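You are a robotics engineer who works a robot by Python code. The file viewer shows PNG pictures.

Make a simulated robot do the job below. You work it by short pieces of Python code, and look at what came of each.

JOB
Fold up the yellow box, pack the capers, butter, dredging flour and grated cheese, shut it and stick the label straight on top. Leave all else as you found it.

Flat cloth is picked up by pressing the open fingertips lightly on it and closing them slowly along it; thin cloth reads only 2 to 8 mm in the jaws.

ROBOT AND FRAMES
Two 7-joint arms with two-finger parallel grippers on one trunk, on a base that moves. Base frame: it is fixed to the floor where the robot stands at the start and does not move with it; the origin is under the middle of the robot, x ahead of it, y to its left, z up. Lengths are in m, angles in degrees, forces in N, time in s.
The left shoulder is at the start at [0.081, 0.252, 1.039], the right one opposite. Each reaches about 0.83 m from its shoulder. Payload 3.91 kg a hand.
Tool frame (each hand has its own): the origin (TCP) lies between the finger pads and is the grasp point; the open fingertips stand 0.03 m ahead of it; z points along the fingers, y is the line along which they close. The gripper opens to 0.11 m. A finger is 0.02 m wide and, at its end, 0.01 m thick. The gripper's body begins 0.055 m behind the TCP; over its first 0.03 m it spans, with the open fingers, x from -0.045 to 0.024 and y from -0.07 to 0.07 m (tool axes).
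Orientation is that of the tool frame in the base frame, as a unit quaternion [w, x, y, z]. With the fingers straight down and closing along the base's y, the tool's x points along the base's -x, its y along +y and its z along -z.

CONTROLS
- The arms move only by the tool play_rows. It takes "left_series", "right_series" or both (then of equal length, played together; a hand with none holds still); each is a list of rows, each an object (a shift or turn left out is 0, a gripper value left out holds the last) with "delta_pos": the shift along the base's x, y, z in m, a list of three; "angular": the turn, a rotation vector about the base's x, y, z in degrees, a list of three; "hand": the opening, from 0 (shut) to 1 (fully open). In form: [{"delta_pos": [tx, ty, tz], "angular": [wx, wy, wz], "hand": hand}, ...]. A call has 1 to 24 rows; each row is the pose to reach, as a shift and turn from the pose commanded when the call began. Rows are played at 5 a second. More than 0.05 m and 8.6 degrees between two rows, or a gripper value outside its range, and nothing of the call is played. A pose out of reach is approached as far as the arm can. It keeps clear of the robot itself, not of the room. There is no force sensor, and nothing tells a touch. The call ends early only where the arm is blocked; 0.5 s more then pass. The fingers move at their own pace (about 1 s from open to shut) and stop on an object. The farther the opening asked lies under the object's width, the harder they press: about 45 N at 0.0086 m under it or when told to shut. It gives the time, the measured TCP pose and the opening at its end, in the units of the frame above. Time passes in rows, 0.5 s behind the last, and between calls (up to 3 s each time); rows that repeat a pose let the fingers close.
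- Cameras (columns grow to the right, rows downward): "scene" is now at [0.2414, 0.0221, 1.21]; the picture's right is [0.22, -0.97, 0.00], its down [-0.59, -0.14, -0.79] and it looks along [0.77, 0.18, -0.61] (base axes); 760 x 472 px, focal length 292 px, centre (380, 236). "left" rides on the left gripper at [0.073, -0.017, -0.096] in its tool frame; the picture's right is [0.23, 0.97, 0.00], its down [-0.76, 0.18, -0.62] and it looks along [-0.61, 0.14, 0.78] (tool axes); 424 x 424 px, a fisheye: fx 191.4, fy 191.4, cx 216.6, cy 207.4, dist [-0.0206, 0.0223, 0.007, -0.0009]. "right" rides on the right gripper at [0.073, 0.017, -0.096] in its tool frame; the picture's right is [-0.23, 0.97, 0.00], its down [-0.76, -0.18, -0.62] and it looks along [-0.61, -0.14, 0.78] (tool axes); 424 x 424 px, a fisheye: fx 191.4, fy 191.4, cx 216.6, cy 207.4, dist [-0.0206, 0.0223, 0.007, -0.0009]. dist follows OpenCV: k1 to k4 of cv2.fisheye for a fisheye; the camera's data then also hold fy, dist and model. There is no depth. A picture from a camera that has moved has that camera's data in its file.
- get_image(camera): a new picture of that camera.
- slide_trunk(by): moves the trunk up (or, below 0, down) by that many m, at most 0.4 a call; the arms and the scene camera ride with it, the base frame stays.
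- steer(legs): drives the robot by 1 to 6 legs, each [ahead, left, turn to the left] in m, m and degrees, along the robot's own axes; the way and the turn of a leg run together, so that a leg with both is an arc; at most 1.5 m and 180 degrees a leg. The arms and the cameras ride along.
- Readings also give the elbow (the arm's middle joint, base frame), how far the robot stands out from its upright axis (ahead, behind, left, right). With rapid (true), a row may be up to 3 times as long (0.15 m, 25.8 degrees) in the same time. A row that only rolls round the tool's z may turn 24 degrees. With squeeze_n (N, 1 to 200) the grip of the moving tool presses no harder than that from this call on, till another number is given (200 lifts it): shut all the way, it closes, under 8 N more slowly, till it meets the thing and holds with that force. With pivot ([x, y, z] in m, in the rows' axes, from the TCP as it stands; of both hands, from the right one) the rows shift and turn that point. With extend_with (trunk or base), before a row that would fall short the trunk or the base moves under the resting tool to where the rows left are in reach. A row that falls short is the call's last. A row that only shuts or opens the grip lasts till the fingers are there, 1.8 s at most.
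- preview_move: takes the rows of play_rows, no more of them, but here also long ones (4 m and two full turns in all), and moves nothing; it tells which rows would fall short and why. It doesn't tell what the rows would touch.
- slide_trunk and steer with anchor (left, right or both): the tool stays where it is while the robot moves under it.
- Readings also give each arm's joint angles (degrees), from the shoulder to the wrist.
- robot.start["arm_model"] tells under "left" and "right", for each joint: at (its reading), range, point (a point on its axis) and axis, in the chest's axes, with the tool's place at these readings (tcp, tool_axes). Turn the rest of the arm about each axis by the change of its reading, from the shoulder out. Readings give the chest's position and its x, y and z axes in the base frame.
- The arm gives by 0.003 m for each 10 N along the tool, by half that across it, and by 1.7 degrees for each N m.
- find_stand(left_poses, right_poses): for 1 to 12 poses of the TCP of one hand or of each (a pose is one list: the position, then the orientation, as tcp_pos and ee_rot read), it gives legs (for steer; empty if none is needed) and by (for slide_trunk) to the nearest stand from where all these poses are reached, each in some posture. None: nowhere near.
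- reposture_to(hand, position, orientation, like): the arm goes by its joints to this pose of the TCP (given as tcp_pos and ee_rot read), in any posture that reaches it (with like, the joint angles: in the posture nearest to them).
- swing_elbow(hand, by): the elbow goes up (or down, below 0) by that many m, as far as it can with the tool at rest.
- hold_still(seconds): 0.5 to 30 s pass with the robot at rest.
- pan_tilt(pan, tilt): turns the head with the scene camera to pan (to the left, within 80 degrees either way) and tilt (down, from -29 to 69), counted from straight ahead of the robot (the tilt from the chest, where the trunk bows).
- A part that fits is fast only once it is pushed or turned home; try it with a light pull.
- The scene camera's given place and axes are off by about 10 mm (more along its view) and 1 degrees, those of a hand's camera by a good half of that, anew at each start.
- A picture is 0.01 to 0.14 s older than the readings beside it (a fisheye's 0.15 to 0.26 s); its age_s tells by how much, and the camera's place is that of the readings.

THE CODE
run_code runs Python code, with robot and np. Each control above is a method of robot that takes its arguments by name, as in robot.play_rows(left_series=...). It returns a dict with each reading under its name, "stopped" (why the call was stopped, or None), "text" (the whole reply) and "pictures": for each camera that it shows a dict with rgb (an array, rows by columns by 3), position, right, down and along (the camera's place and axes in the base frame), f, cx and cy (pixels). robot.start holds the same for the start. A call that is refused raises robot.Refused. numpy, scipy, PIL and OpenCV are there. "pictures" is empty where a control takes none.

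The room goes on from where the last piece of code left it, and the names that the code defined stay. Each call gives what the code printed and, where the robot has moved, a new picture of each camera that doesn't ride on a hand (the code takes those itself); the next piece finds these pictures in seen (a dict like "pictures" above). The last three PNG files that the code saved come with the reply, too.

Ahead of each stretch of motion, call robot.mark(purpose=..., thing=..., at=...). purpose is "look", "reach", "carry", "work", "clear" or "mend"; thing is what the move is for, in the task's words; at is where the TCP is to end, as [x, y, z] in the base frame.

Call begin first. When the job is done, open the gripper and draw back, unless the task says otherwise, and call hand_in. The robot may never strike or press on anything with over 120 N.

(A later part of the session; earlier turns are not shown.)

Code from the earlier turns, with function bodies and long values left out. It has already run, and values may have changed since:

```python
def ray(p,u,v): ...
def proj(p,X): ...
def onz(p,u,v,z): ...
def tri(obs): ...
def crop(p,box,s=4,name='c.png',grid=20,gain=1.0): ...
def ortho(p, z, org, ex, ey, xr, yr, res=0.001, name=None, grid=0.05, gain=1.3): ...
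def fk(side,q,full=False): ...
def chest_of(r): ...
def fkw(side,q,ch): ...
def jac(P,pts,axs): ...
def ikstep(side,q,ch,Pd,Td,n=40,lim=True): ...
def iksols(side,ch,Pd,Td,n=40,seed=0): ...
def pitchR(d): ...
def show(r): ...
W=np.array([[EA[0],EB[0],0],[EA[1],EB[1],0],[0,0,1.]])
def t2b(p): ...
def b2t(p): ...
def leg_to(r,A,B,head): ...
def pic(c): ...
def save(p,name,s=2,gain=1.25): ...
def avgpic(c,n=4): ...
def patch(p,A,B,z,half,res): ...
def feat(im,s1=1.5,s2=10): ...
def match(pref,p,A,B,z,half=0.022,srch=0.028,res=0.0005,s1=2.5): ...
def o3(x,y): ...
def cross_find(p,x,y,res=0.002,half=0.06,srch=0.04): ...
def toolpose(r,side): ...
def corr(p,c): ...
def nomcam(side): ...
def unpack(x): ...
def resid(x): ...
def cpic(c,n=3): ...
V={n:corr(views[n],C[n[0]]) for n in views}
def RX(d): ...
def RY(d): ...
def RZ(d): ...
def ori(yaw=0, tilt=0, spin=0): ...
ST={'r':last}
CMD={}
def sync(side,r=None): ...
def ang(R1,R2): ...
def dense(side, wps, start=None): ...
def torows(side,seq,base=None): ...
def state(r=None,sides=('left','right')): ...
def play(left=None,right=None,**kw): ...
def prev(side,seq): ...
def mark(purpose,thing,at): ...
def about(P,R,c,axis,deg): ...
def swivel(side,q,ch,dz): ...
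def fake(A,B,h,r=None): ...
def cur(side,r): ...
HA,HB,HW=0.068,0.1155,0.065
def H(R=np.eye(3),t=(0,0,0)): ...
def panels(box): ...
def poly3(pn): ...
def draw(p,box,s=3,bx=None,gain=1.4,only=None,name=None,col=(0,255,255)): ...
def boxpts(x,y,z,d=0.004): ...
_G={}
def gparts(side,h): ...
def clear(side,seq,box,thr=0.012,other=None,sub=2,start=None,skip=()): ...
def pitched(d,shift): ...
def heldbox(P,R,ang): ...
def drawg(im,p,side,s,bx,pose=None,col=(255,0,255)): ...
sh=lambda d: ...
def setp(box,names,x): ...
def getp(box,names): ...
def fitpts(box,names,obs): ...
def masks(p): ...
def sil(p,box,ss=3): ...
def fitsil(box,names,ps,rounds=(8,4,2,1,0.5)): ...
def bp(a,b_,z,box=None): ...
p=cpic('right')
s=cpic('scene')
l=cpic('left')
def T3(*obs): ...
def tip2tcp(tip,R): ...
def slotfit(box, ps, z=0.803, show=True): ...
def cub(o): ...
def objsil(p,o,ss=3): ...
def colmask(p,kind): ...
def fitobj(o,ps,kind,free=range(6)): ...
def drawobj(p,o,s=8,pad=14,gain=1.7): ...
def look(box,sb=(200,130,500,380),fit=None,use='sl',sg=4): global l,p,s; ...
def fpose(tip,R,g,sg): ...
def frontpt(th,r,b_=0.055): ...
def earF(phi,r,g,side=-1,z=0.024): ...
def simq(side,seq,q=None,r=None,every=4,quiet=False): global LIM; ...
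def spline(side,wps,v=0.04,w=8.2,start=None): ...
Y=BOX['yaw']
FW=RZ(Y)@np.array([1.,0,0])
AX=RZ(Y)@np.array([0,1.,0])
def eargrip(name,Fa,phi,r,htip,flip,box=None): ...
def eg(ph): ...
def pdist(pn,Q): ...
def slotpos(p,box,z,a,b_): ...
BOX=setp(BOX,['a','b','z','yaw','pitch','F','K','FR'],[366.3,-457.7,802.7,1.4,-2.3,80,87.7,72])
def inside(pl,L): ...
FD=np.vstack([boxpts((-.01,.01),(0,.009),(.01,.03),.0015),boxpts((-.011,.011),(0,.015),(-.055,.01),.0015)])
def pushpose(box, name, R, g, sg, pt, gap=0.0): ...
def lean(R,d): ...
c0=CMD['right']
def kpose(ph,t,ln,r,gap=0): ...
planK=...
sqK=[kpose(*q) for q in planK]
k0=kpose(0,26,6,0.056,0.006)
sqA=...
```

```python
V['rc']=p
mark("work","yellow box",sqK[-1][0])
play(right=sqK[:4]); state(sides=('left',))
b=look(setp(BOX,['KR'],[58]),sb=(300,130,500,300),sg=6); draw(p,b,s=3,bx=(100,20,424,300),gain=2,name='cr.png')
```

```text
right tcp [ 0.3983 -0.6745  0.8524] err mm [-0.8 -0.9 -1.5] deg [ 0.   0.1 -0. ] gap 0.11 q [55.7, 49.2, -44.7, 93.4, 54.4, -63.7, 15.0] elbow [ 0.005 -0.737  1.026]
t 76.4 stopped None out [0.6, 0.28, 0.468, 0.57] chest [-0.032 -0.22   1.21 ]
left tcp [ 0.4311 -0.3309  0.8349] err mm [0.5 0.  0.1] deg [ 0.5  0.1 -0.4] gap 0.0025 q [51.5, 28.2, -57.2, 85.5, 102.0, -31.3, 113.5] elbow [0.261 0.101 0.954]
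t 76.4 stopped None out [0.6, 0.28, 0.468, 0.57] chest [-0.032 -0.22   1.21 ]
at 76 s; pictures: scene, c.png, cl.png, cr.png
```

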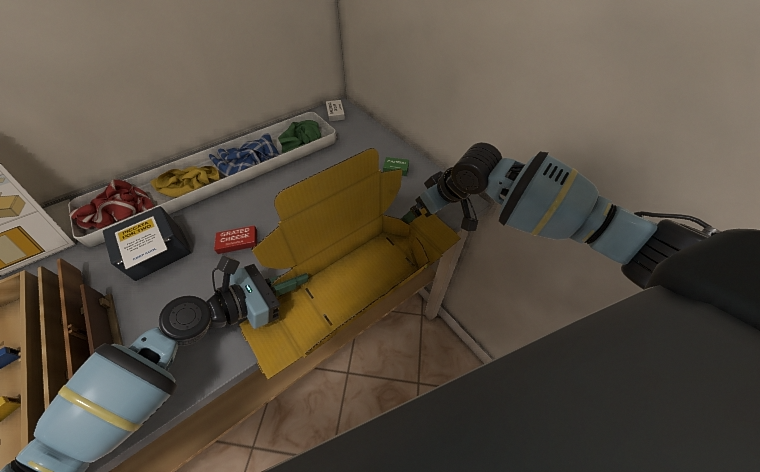

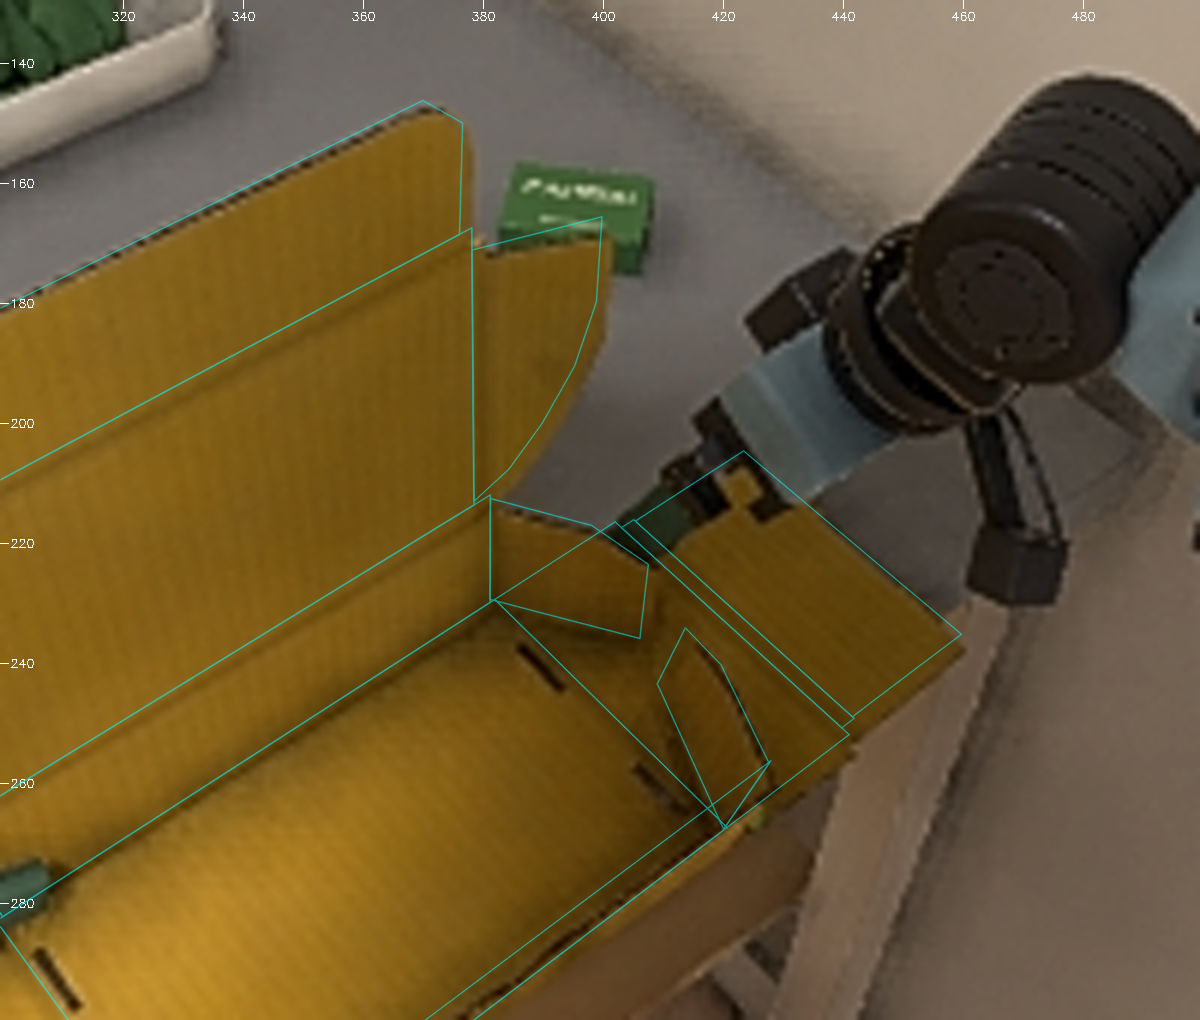

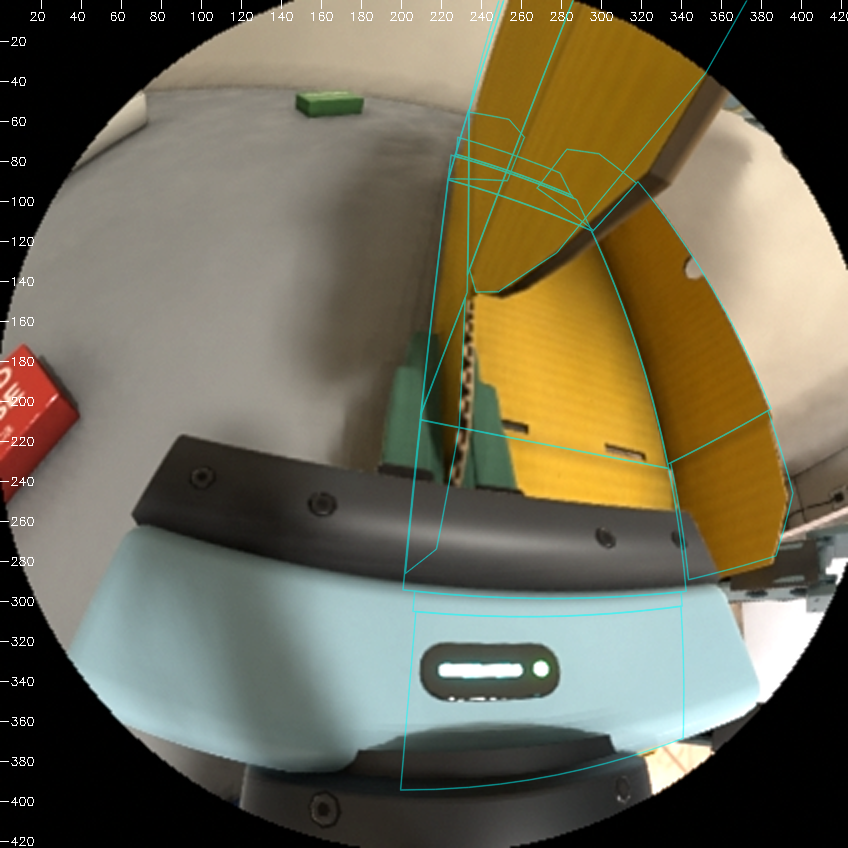

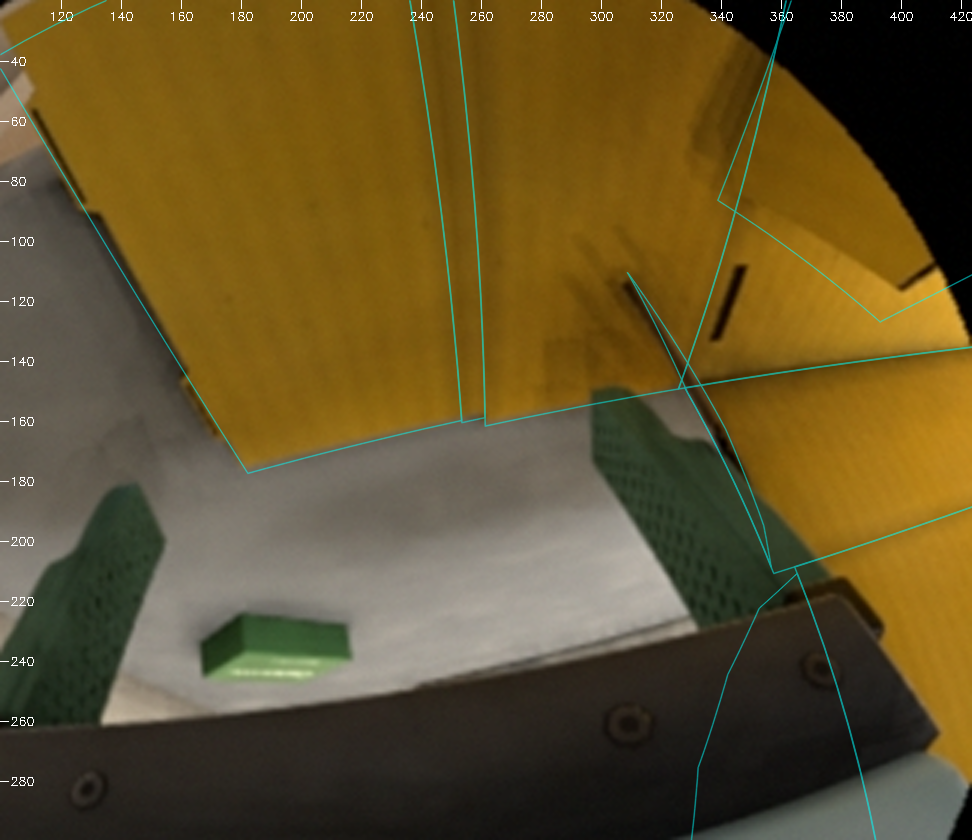

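```python
play(right=sqK[4:]); state(sides=('left',))
b=look(setp(BOX,['KR'],[139]),sb=(300,130,500,300),sg=6); draw(p,b,s=3,bx=(100,20,424,300),gain=2,name='cr.png')
```

```text
right tcp [ 0.3896 -0.6061  0.8578] err mm [-0.8 -1.6 -0.4] deg [-0.   0.3 -0. ] gap 0.11 q [59.3, 42.8, -49.5, 99.1, 48.0, -78.5, 24.9] elbow [ 0.035 -0.718  1.016]
t 77.9 stopped None out [0.57, 0.28, 0.468, 0.542] chest [-0.032 -0.219  1.21 ]
left tcp [ 0.4313 -0.3294  0.8346] err mm [ 0.7  1.5 -0.2] deg [ 0.3  0.1 -0.1] gap 0.0025 q [51.4, 28.4, -57.2, 85.7, 101.9, -31.0, 113.7] elbow [0.259 0.1   0.956]
t 77.9 stopped None out [0.57, 0.28, 0.468, 0.542] chest [-0.032 -0.219  1.21 ]
at 78 s; pictures: scene, c.png, cl.png, cr.png
```

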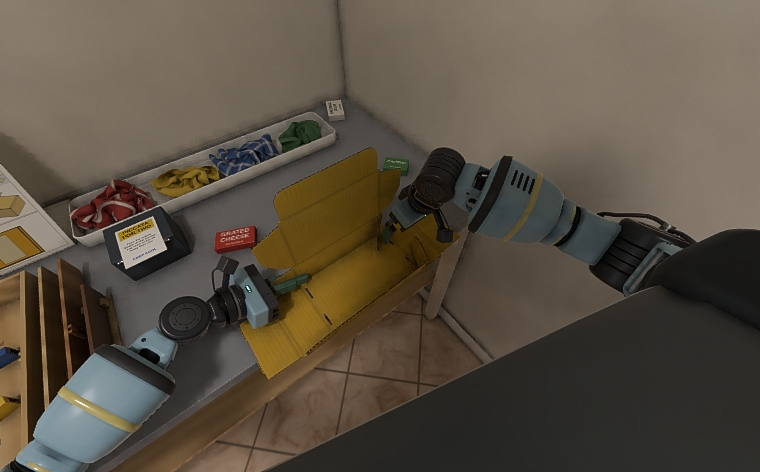

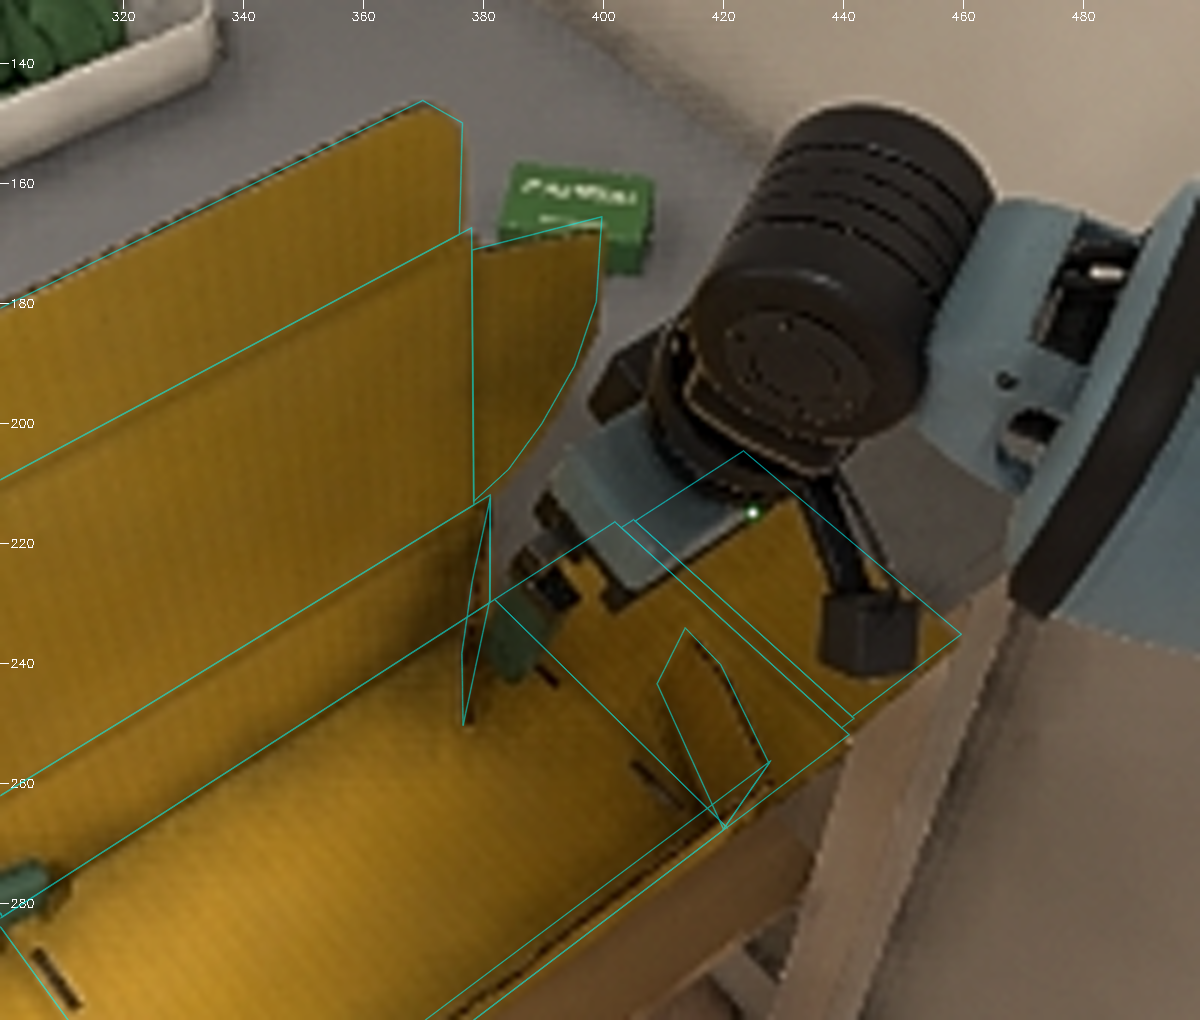

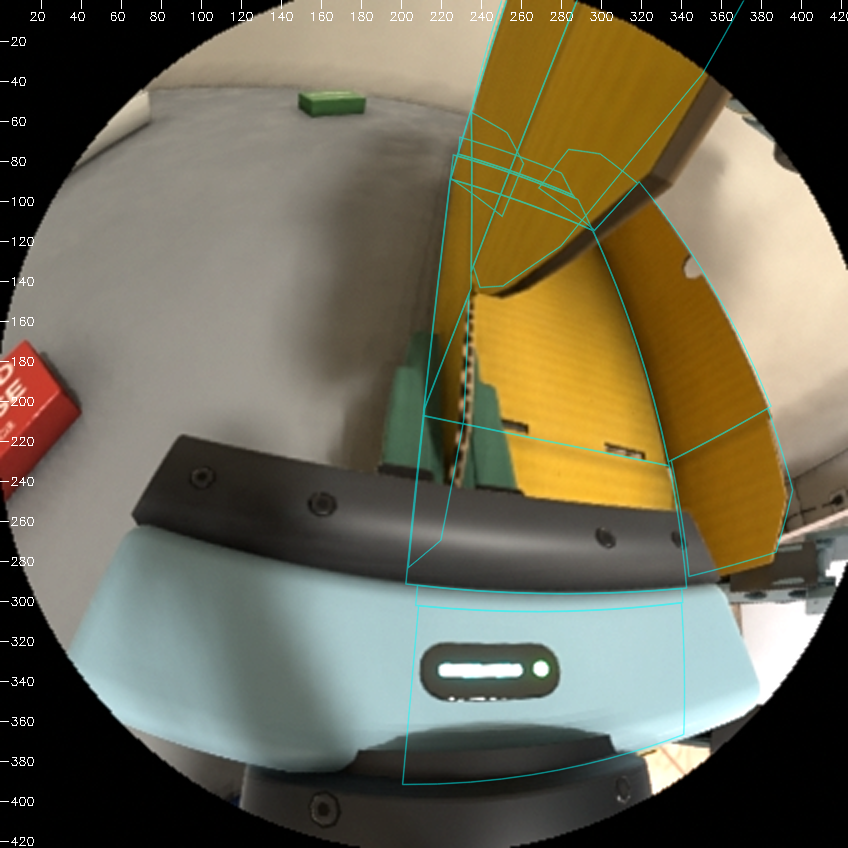

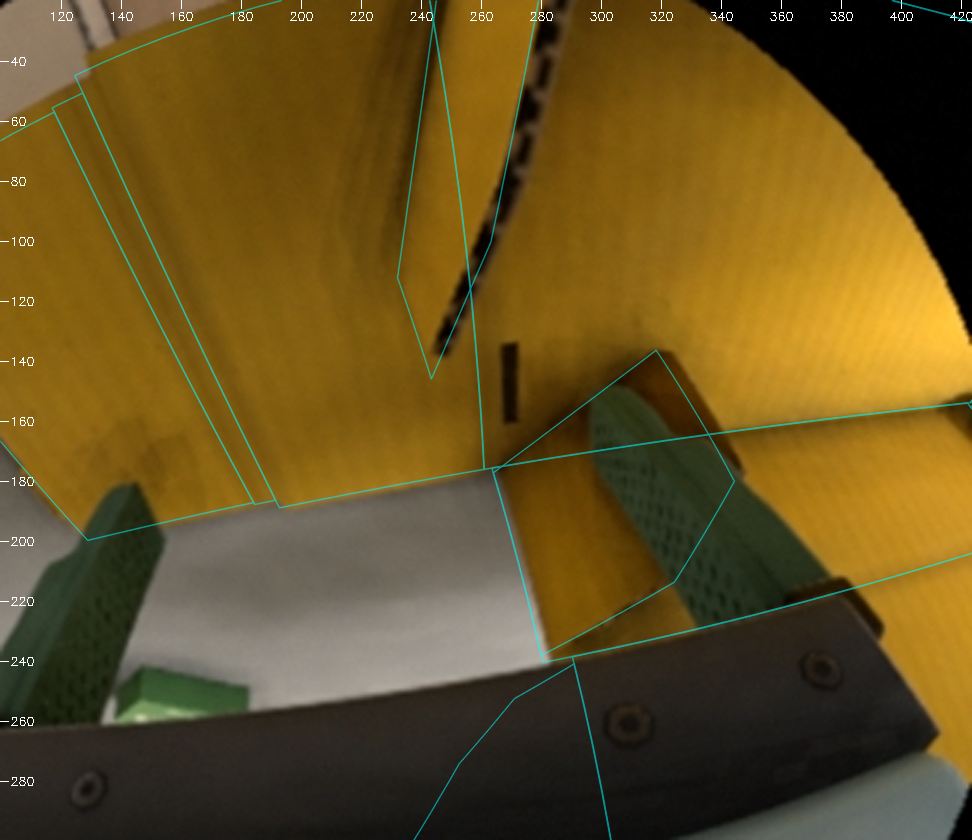

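```python
sqK2=[kpose(*q) for q in ((144,20,0,0.046),(132,20,0,0.046),(114,20,0,0.046),(96,22,0,0.046),(78,25,0,0.047),(60,27,0,0.05))]
L0=[np.array(CMD['left'][0]),np.array(CMD['left'][1]),0.0]
KP=bp(HA,0,0)+[0,0,0.0027]
def Lpose(tilt,lift,shift):
    P,R=about(L0[0],L0[1],KP,AX,tilt); return (P+np.array([0,0,lift])+FW*shift,R,0.0)
Lt=Lpose(7,0.004,-0.01)
B2=setp(BOX,['a','z','yaw','pitch','K','F','KR'],[BOX['c'][0]*1e3-10.5,803.8,1.1,-5.3,77.7,80,73])
def spose(box,S,chi,tilt,yref,g,rho=0.045,ln=0,gap=0.0,n='R'):
    b=setp(box,['S'+n,'P'+n,'I'+n],[S,chi/2,chi/2]); sg=1 if n=='R' else -1
    return pushpose(b,'I'+n,lean(ori(Y,tilt,0),ln*sg),g,sg,(rho,yref*sg),gap),b
s0,_=spose(B2,0,0,55,-0.056,0.03,gap=0.006)
print(s0[0])
sqB=spline('right',[(sqK2[-1][0]+[-0.04,-0.025,0.012],ori(Y,33,0),0.7),(s0[0]+[-0.04,0,0.05],ori(Y,48,0),0.3),(s0[0]+[-0.036,0,0.006],s0[1],0.273,0.03),s0+(0.02,)],start=sqK2[-1])
clear('right',sqB,B2,start=sqK2[-1],thr=0.012); clear('left',[(Lt[0],Lt[1],0.03)],B2,start=(Lt[0],Lt[1],0.03),skip=('K','KL'))
simq('right',sqK2+sqB,every=3); prev('right',sqK2+sqB)
```

```text
[ 0.2911 -0.7126  0.7831]
7 [ 0.291 -0.713  0.783] f+:IR 3
0 [ 0.424 -0.331  0.839] body:SL 11 body:PL 6 body:IL 5 cam:DL 11 f+:base 8 f-:base 8
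2 [ 0.384 -0.624  0.858] [ 59.  45. -48.  99.  50. -77.  23.] elbow [ 0.03 -0.73  1.02] wrist [ 0.32 -0.63  1.04] 
5 [ 0.397 -0.672  0.857] [ 56.  49. -46.  95.  51. -66.  17.] elbow [ 0.01 -0.74  1.03] wrist [ 0.31 -0.67  1.03] 
8 [ 0.286 -0.709  0.856] [ 29.  73. -36. 114.  44. -36.  29.] elbow [-0.12 -0.78  1.09] wrist [ 0.16 -0.71  1.  ] 
11 [ 0.255 -0.713  0.789] [  6.  65. -24. 106.  10. -13.  47.] elbow [-0.17 -0.75  1.05] wrist [ 0.1  -0.72  0.9 ] 
13 [ 0.291 -0.713  0.783] [ 19.  63. -35. 101.  14. -14.  44.] elbow [-0.14 -0.75  1.04] wrist [ 0.14 -0.72  0.89] 
elbow most right -0.781
every row is in reach
at 78 s; pictures: scene
```

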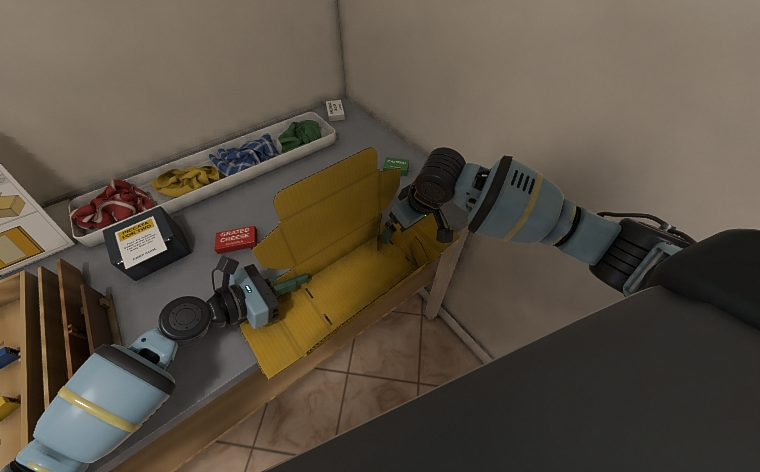

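```python
mark("work","yellow box",sqK2[-1][0])
play(right=sqK2)
mark("reach","yellow box",s0[0])
r=robot.swing_elbow(hand='right',by=-0.1); ST['r']=r; state(sides=('right',))
simq('right',sqB,every=2); prev('right',sqB)
b=look(setp(BOX,['KR','yaw'],[73,1.1]),sb=(300,130,500,300),sg=6); draw(p,b,s=3,bx=(100,20,424,300),gain=2,name='cr.png')
```

```text
right tcp [ 0.3965 -0.6734  0.8569] err mm [-0.6 -1.1 -0.3] deg [0.1 0.4 0.3] gap 0.1101 q [56.3, 48.6, -45.0, 94.4, 51.4, -66.7, 15.7] elbow [ 0.008 -0.736  1.028]
t 79.6 stopped None out [0.599, 0.28, 0.468, 0.568] chest [-0.032 -0.22   1.21 ]
right tcp [ 0.3973 -0.6735  0.8565] err mm [ 0.1 -1.1 -0.7] deg [0.1 0.2 0.1] gap 0.1101 q [41.2, 23.9, -7.9, 94.3, 30.8, -86.1, -6.9] elbow [ 0.02  -0.632  0.931]
t 81.3 stopped None out [0.599, 0.28, 0.468, 0.45] chest [-0.032 -0.219  1.21 ]
1 [ 0.331 -0.703  0.867] [ 25.  29.   4. 108.  38. -78. -10.] elbow [-0.07 -0.64  0.92] wrist [ 0.22 -0.71  1.02] 
3 [ 0.255 -0.712  0.84 ] [  5.  28.  16. 115.  46. -61. -20.] elbow [-0.17 -0.61  0.92] wrist [ 0.12 -0.72  0.97] 
5 [ 0.255 -0.713  0.789] [  1.  24.  15. 106.  55. -44. -35.] elbow [-0.18 -0.59  0.91] wrist [ 0.1  -0.72  0.9 ] 
7 [ 0.291 -0.713  0.783] [  8.  23.  11. 101.  52. -44. -34.] elbow [-0.15 -0.59  0.9 ] wrist [ 0.14 -0.72  0.89] 
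elbow most right -0.642
every row is in reach
at 81 s; pictures: scene, c.png, cl.png, cr.png
```

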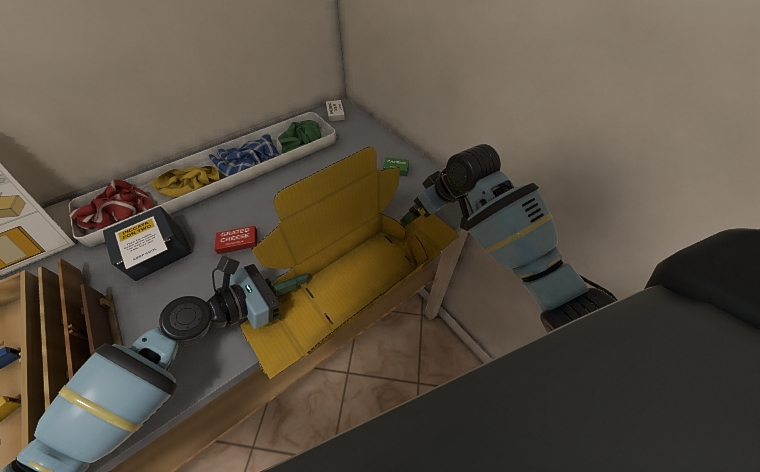

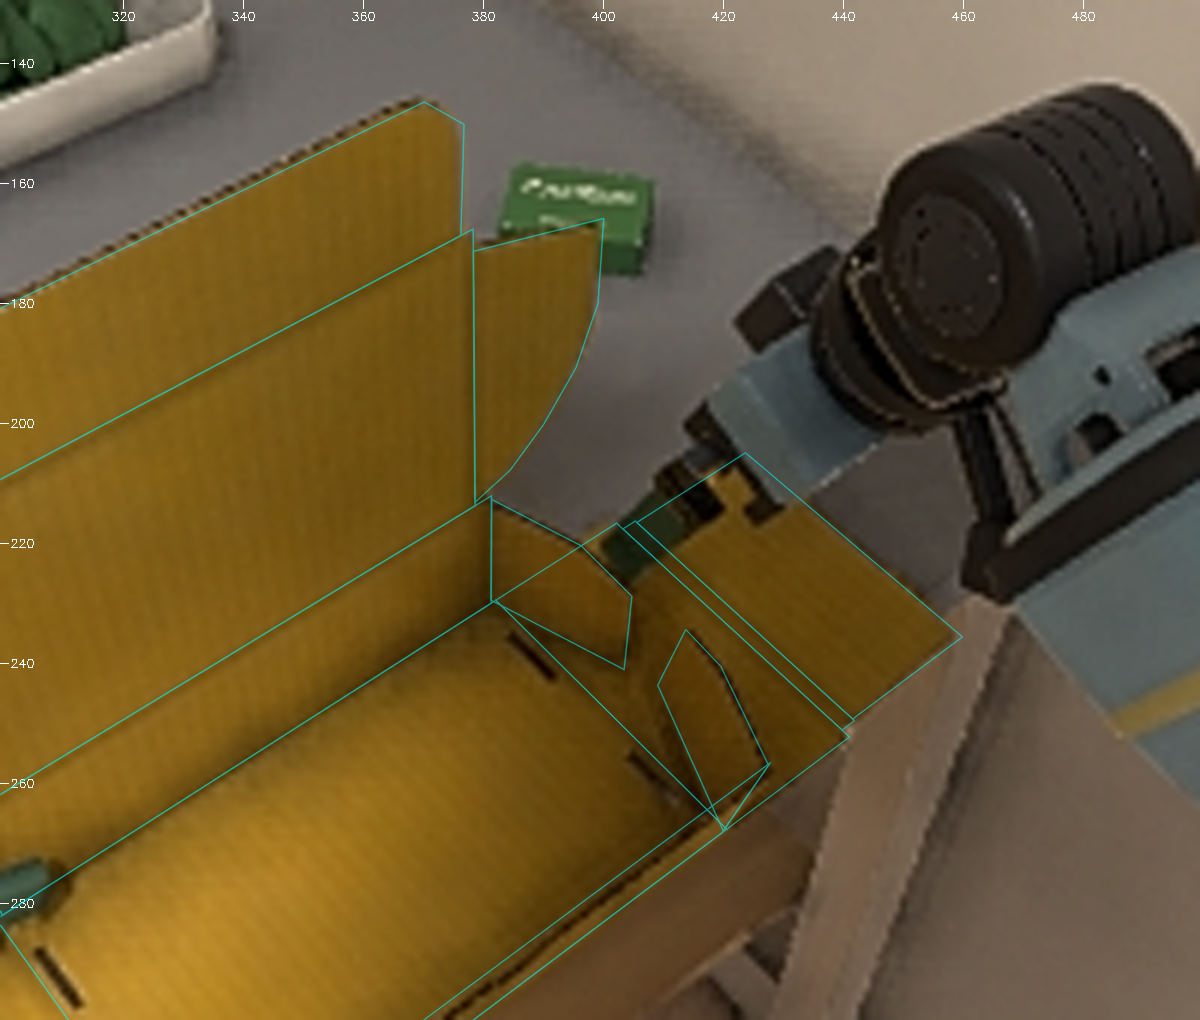

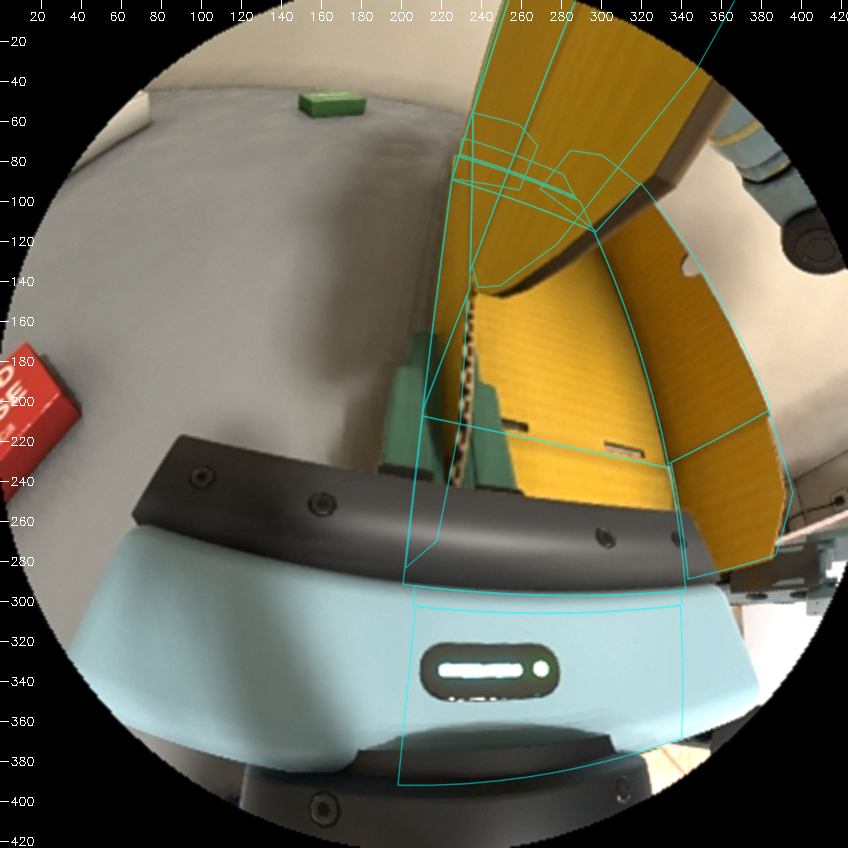

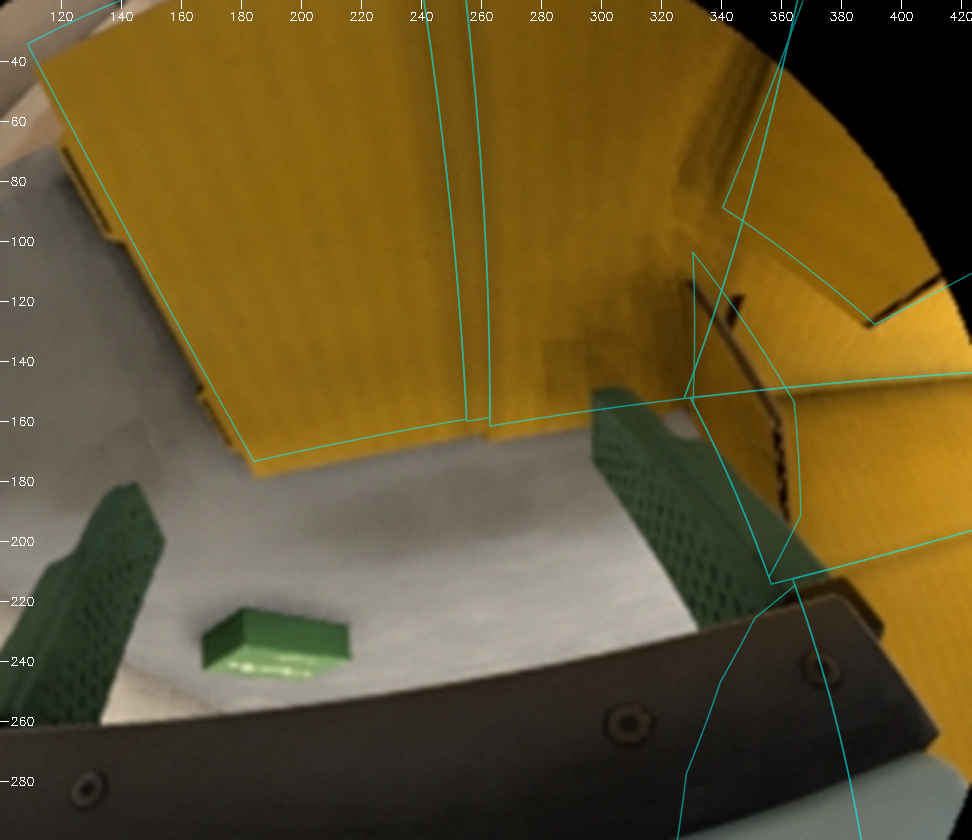

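```python
B2=setp(B2,['yaw','KR'],[1.6,71])
s0,_=spose(B2,0,0,55,-0.056,0.03,gap=0.008)
sqB=spline('right',[(sqK2[-1][0]+[-0.04,-0.025,0.012],ori(Y,33,0),0.7),(s0[0]+[-0.04,0,0.05],ori(Y,48,0),0.3),(s0[0]+[-0.038,0,0.004],s0[1],0.273,0.03),s0+(0.02,)])
sqL=[Lpose(7*u,0.004*u,-0.01*u) for u in (0,0.1,0.4,0.75,1)]
play(right=sqB,left=sqL)
b=look(B2,sb=(300,130,520,320),sg=5); draw(p,b,s=2,gain=2,name='cr.png')
```

```text
left tcp [ 0.4258 -0.331   0.8373] err mm [ 1.6  0.  -1.3] deg [0.1 0.3 0.2] gap 0.0022 q [51.7, 28.4, -57.3, 85.8, 104.1, -32.9, 119.0] elbow [0.263 0.102 0.956]
right tcp [ 0.2933 -0.7136  0.7796] err mm [-0.  -0.7 -1.5] deg [ 0.1 -0.1 -0.1] gap 0.0701 q [8.6, 23.0, 11.3, 99.7, 52.6, -43.7, -35.1] elbow [-0.143 -0.592  0.901]
t 83.4 stopped None out [0.539, 0.28, 0.469, 0.499] chest [-0.032 -0.22   1.21 ]
at 85 s; pictures: scene, c.png, cl.png, cr.png
```

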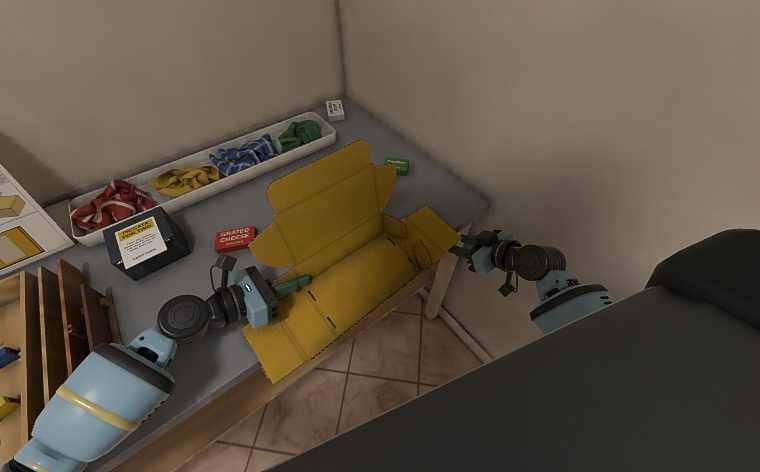

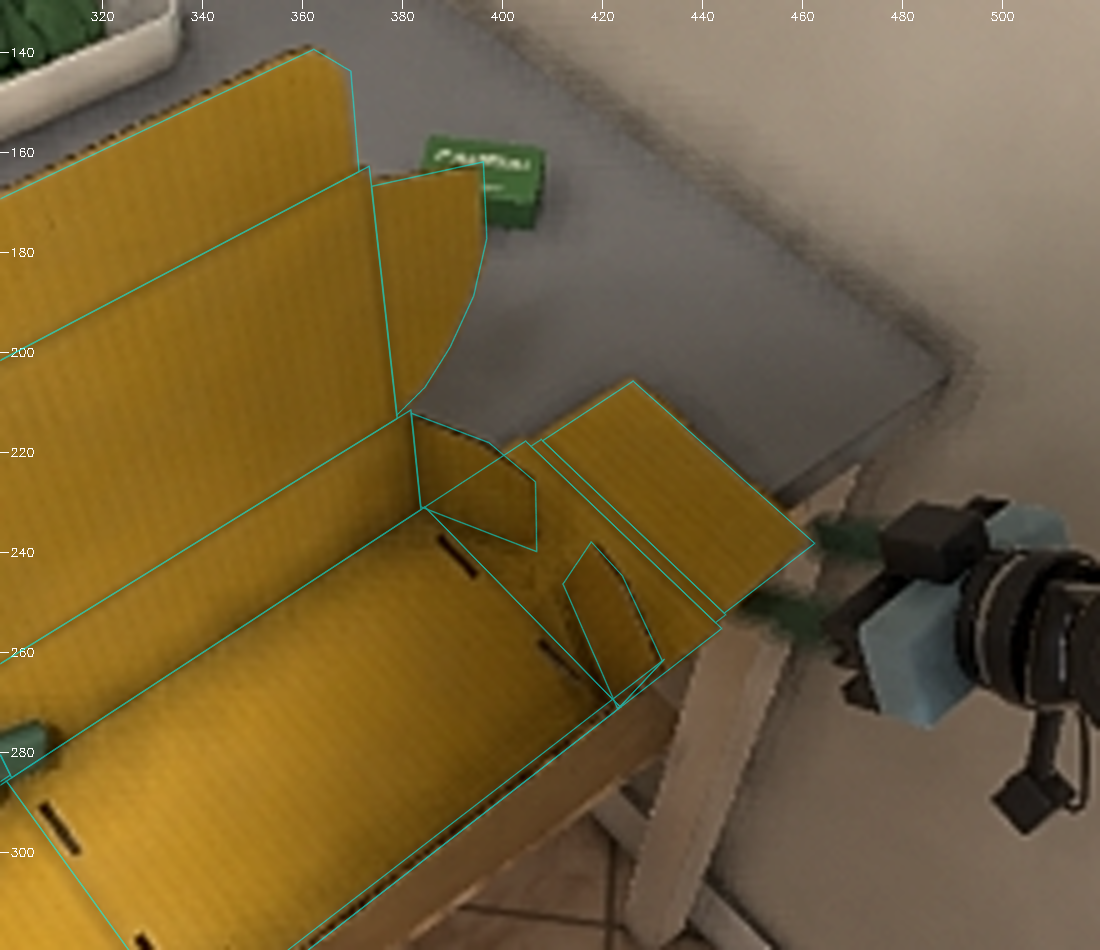

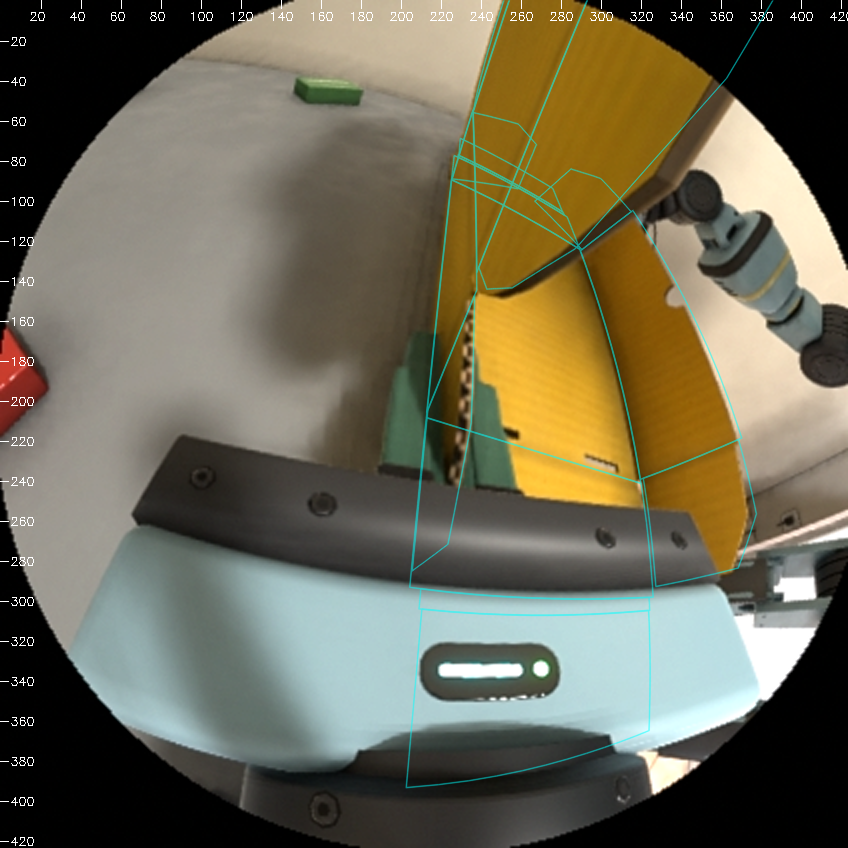

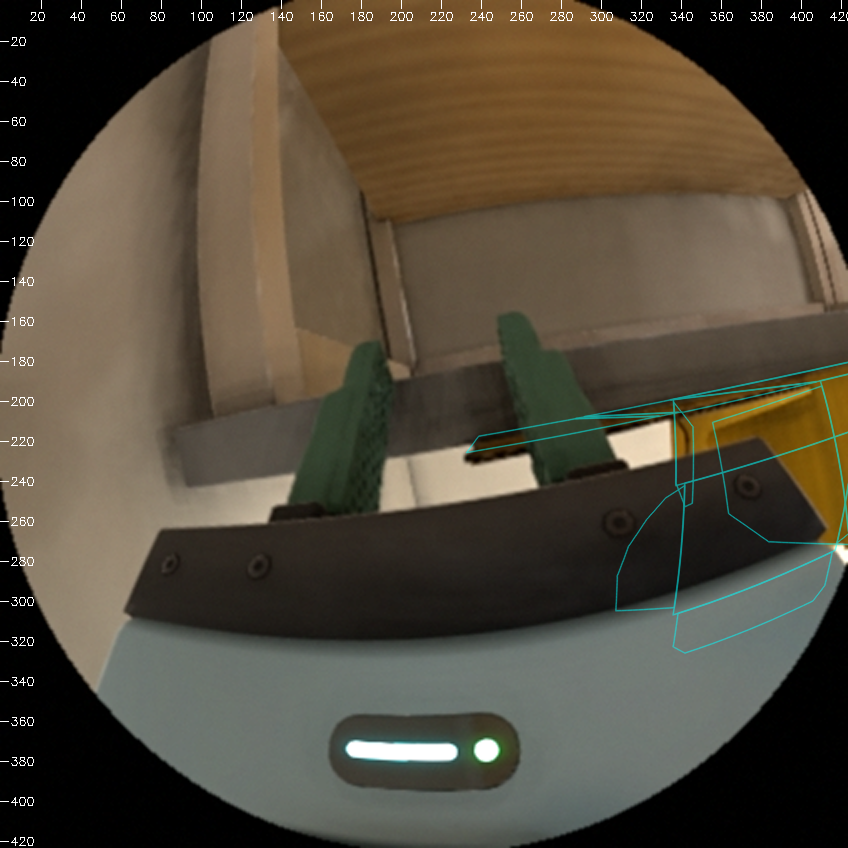

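```python
planS=[(0,0,55,-0.056,0.03),(8,0,55,-0.055,0.03),(20,0,54,-0.052,0.03),(33,0,53,-0.049,0.03),(46,0,52,-0.046,0.03),(58,0,50,-0.043,0.03),(70,0,48,-0.04,0.03),(81,0,45,-0.038,0.03),(90,0,42,-0.036,0.03)]
out=[spose(B2,*q) for q in planS]; sqS=[o[0] for o in out]
clear('right',sqS,[o[1] for o in out],sub=1,thr=0.012); simq('right',sqS,every=2)
mark("work","yellow box",sqS[4][0])
play(right=sqS[:5],squeeze_n=200); state(sides=('left',))
b=look(out[4][1],sb=(300,130,520,320),sg=5); draw(p,b,s=2,gain=2,name='cr.png')
```

```text
0 [ 0.293 -0.713  0.789] f+:IR -1
1 [ 0.292 -0.715  0.804] f+:IR -1
2 [ 0.294 -0.715  0.826] f+:IR -1
3 [ 0.294 -0.71   0.851] f+:IR -1
4 [ 0.295 -0.699  0.875] f+:IR -1
5 [ 0.296 -0.679  0.899] f+:IR -1
6 [ 0.297 -0.653  0.917] f+:IR -1
7 [ 0.298 -0.628  0.928] f+:IR -1
8 [ 0.3   -0.606  0.933] f+:IR -1
1 [ 0.292 -0.715  0.804] [  8.  24.  13. 104.  51. -47. -31.] elbow [-0.15 -0.6   0.9 ] wrist [ 0.14 -0.72  0.91] 
3 [ 0.294 -0.71   0.851] [ 10.  25.  14. 112.  47. -56. -23.] elbow [-0.14 -0.61  0.91] wrist [ 0.14 -0.71  0.97] 
5 [ 0.296 -0.679  0.899] [ 12.  26.  12. 122.  41. -68. -12.] elbow [-0.13 -0.61  0.91] wrist [ 0.15 -0.68  1.02] 
7 [ 0.298 -0.628  0.928] [ 17.  25.   6. 130.  33. -81.  -2.] elbow [-0.1  -0.61  0.9 ] wrist [ 0.16 -0.63  1.06] 
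8 [ 0.3   -0.606  0.933] [ 20.  24.   2. 131.  30. -87.   1.] elbow [-0.08 -0.61  0.9 ] wrist [ 0.17 -0.61  1.07] 
elbow most right -0.611
right tcp [ 0.2956 -0.6993  0.8759] err mm [ 0.6 -0.5  0.5] deg [-0.1  0.2 -0.2] gap 0.0301 q [10.9, 25.8, 13.8, 116.4, 43.8, -61.7, -17.8] elbow [-0.136 -0.608  0.907]
t 86.5 stopped None out [0.539, 0.28, 0.469, 0.484] chest [-0.032 -0.22   1.21 ]
left tcp [ 0.4262 -0.3307  0.8376] err mm [ 2.   0.4 -1. ] deg [-0.7  0.3  0.7] gap 0.0023 q [51.1, 28.3, -56.7, 85.8, 104.8, -32.7, 118.1] elbow [0.262 0.104 0.955]
t 86.5 stopped None out [0.539, 0.28, 0.469, 0.484] chest [-0.032 -0.22   1.21 ]
at 87 s; pictures: scene, c.png, cl.png, cr.png
```

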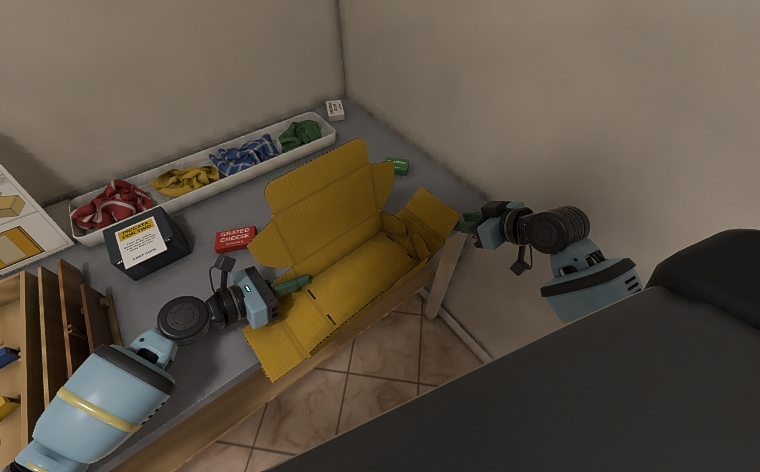

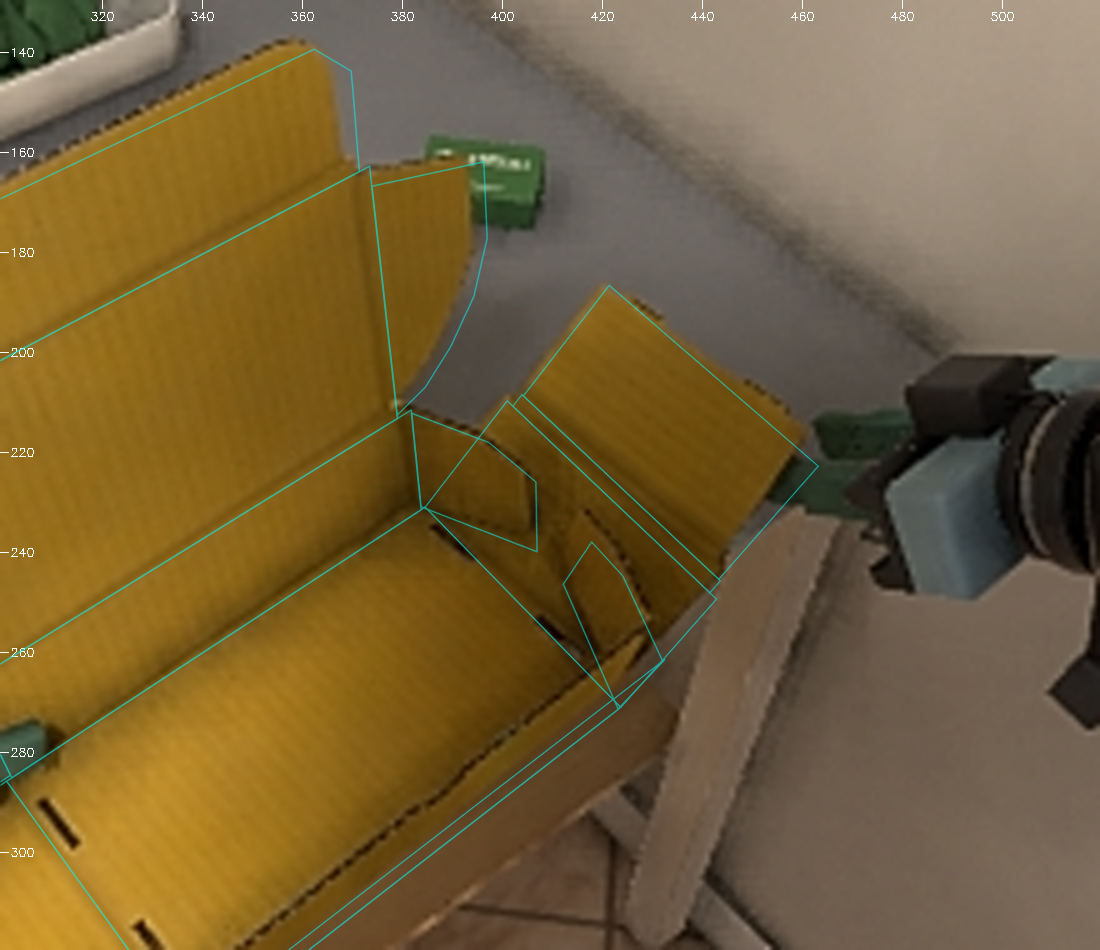

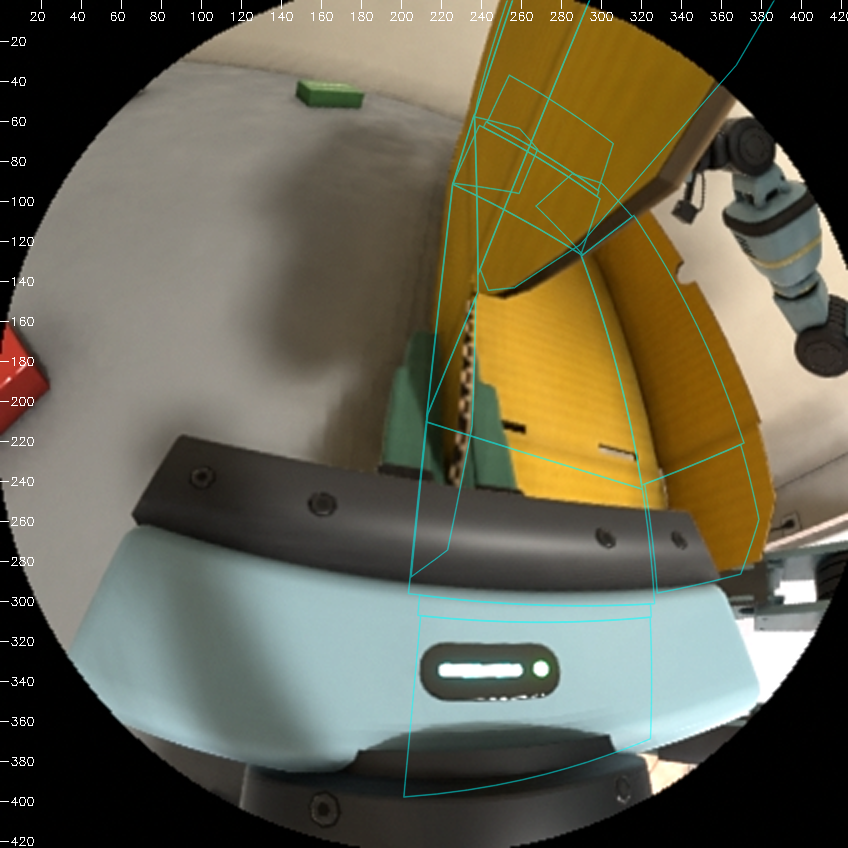

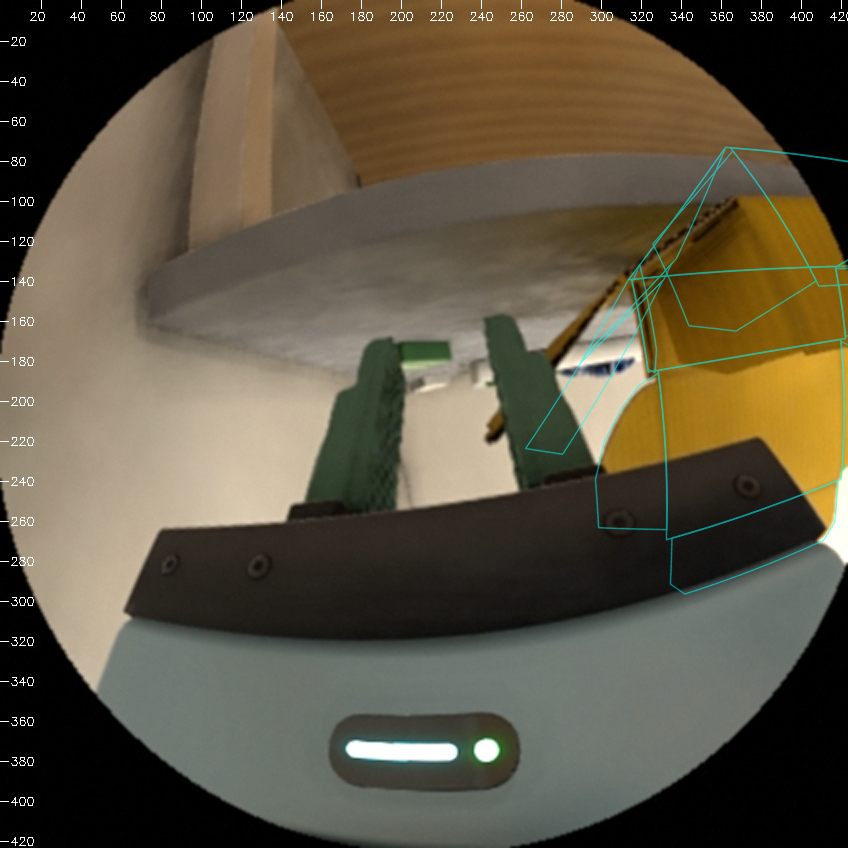

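```python
for k in ('IR','SR','FR','base'): print(k,np.round(poly3(panels(b)[k]),3).tolist())
# IR corners: 0 front root, 1 front tip, 2 back tip, 3 back root
obs=[(s,'IR',2,(420.1,186.7)),(s,'IR',1,(460.5,215.5)),(s,'SR',1,(443.9,239.9)),(s,'FR',2,(416.9,231.9)),(s,'FR',4,(428.5,257.1)),(p,'SR',0,(368,99.5)),(p,'SR',1,(305.5,144.5)),(p,'IR',1,(244.5,218)),(s,'SL',0,(301.3,285.5)),(s,'KR',4,(380,210)),(s,'KR',2,(405.5,224.3))]
b2=fitpts(setp(b,['SR','PR'],[30,10]),['a','b','z','yaw','pitch','roll','SR','PR','F','K','FR','KR'],[o for o in obs if o[1]!='SL'])
draw(s,b2,s=5,bx=(280,130,520,340),name='c.png'); draw(p,b2,s=2,gain=2,name='cr.png'); draw(l,b2,s=2,name='cl.png')
Pq,Tq=toolpose(ST['r'],'right'); M=panels(b2)['IR'][0]
print('finger tip corners in panel frame',[(np.round(((W.T@(Pq+Tq@np.array([x,y,0.03])))-M[:3,3])@M[:3,:3],4)) for x in (-.01,.01) for y in (0.015,0.024)])
```

```text
IR [[0.293, -0.626, 0.85], [0.29, -0.67, 0.896], [0.415, -0.667, 0.908], [0.418, -0.622, 0.862]]
SR [[0.291, -0.575, 0.798], [0.288, -0.621, 0.845], [0.424, -0.617, 0.857], [0.427, -0.571, 0.81]]
FR [[0.291, -0.573, 0.799], [0.349, -0.59, 0.815], [0.337, -0.591, 0.86], [0.312, -0.584, 0.867], [0.275, -0.573, 0.858]]
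base [[0.291, -0.575, 0.798], [0.427, -0.571, 0.81], [0.42, -0.34, 0.81], [0.285, -0.344, 0.798]]
{'a': np.float64(366.5), 'b': np.float64(-458.3), 'z': np.float64(804.3), 'yaw': np.float64(0.2), 'pitch': np.float64(5.1), 'roll': np.float64(-3.6), 'SR': np.float64(24.5), 'PR': np.float64(8.0), 'F': np.float64(65.0), 'K': np.float64(90.7), 'FR': np.float64(71.3), 'KR': np.float64(64.5)} rms 2.52
finger tip corners in panel frame [array([ 0.0457, -0.0477, -0.0156]), array([ 0.0384, -0.0478, -0.0103]), array([ 0.036 , -0.0586, -0.0292]), array([ 0.0287, -0.0587, -0.024 ])]
at 87 s; pictures: c.png, cr.png, cl.png
```

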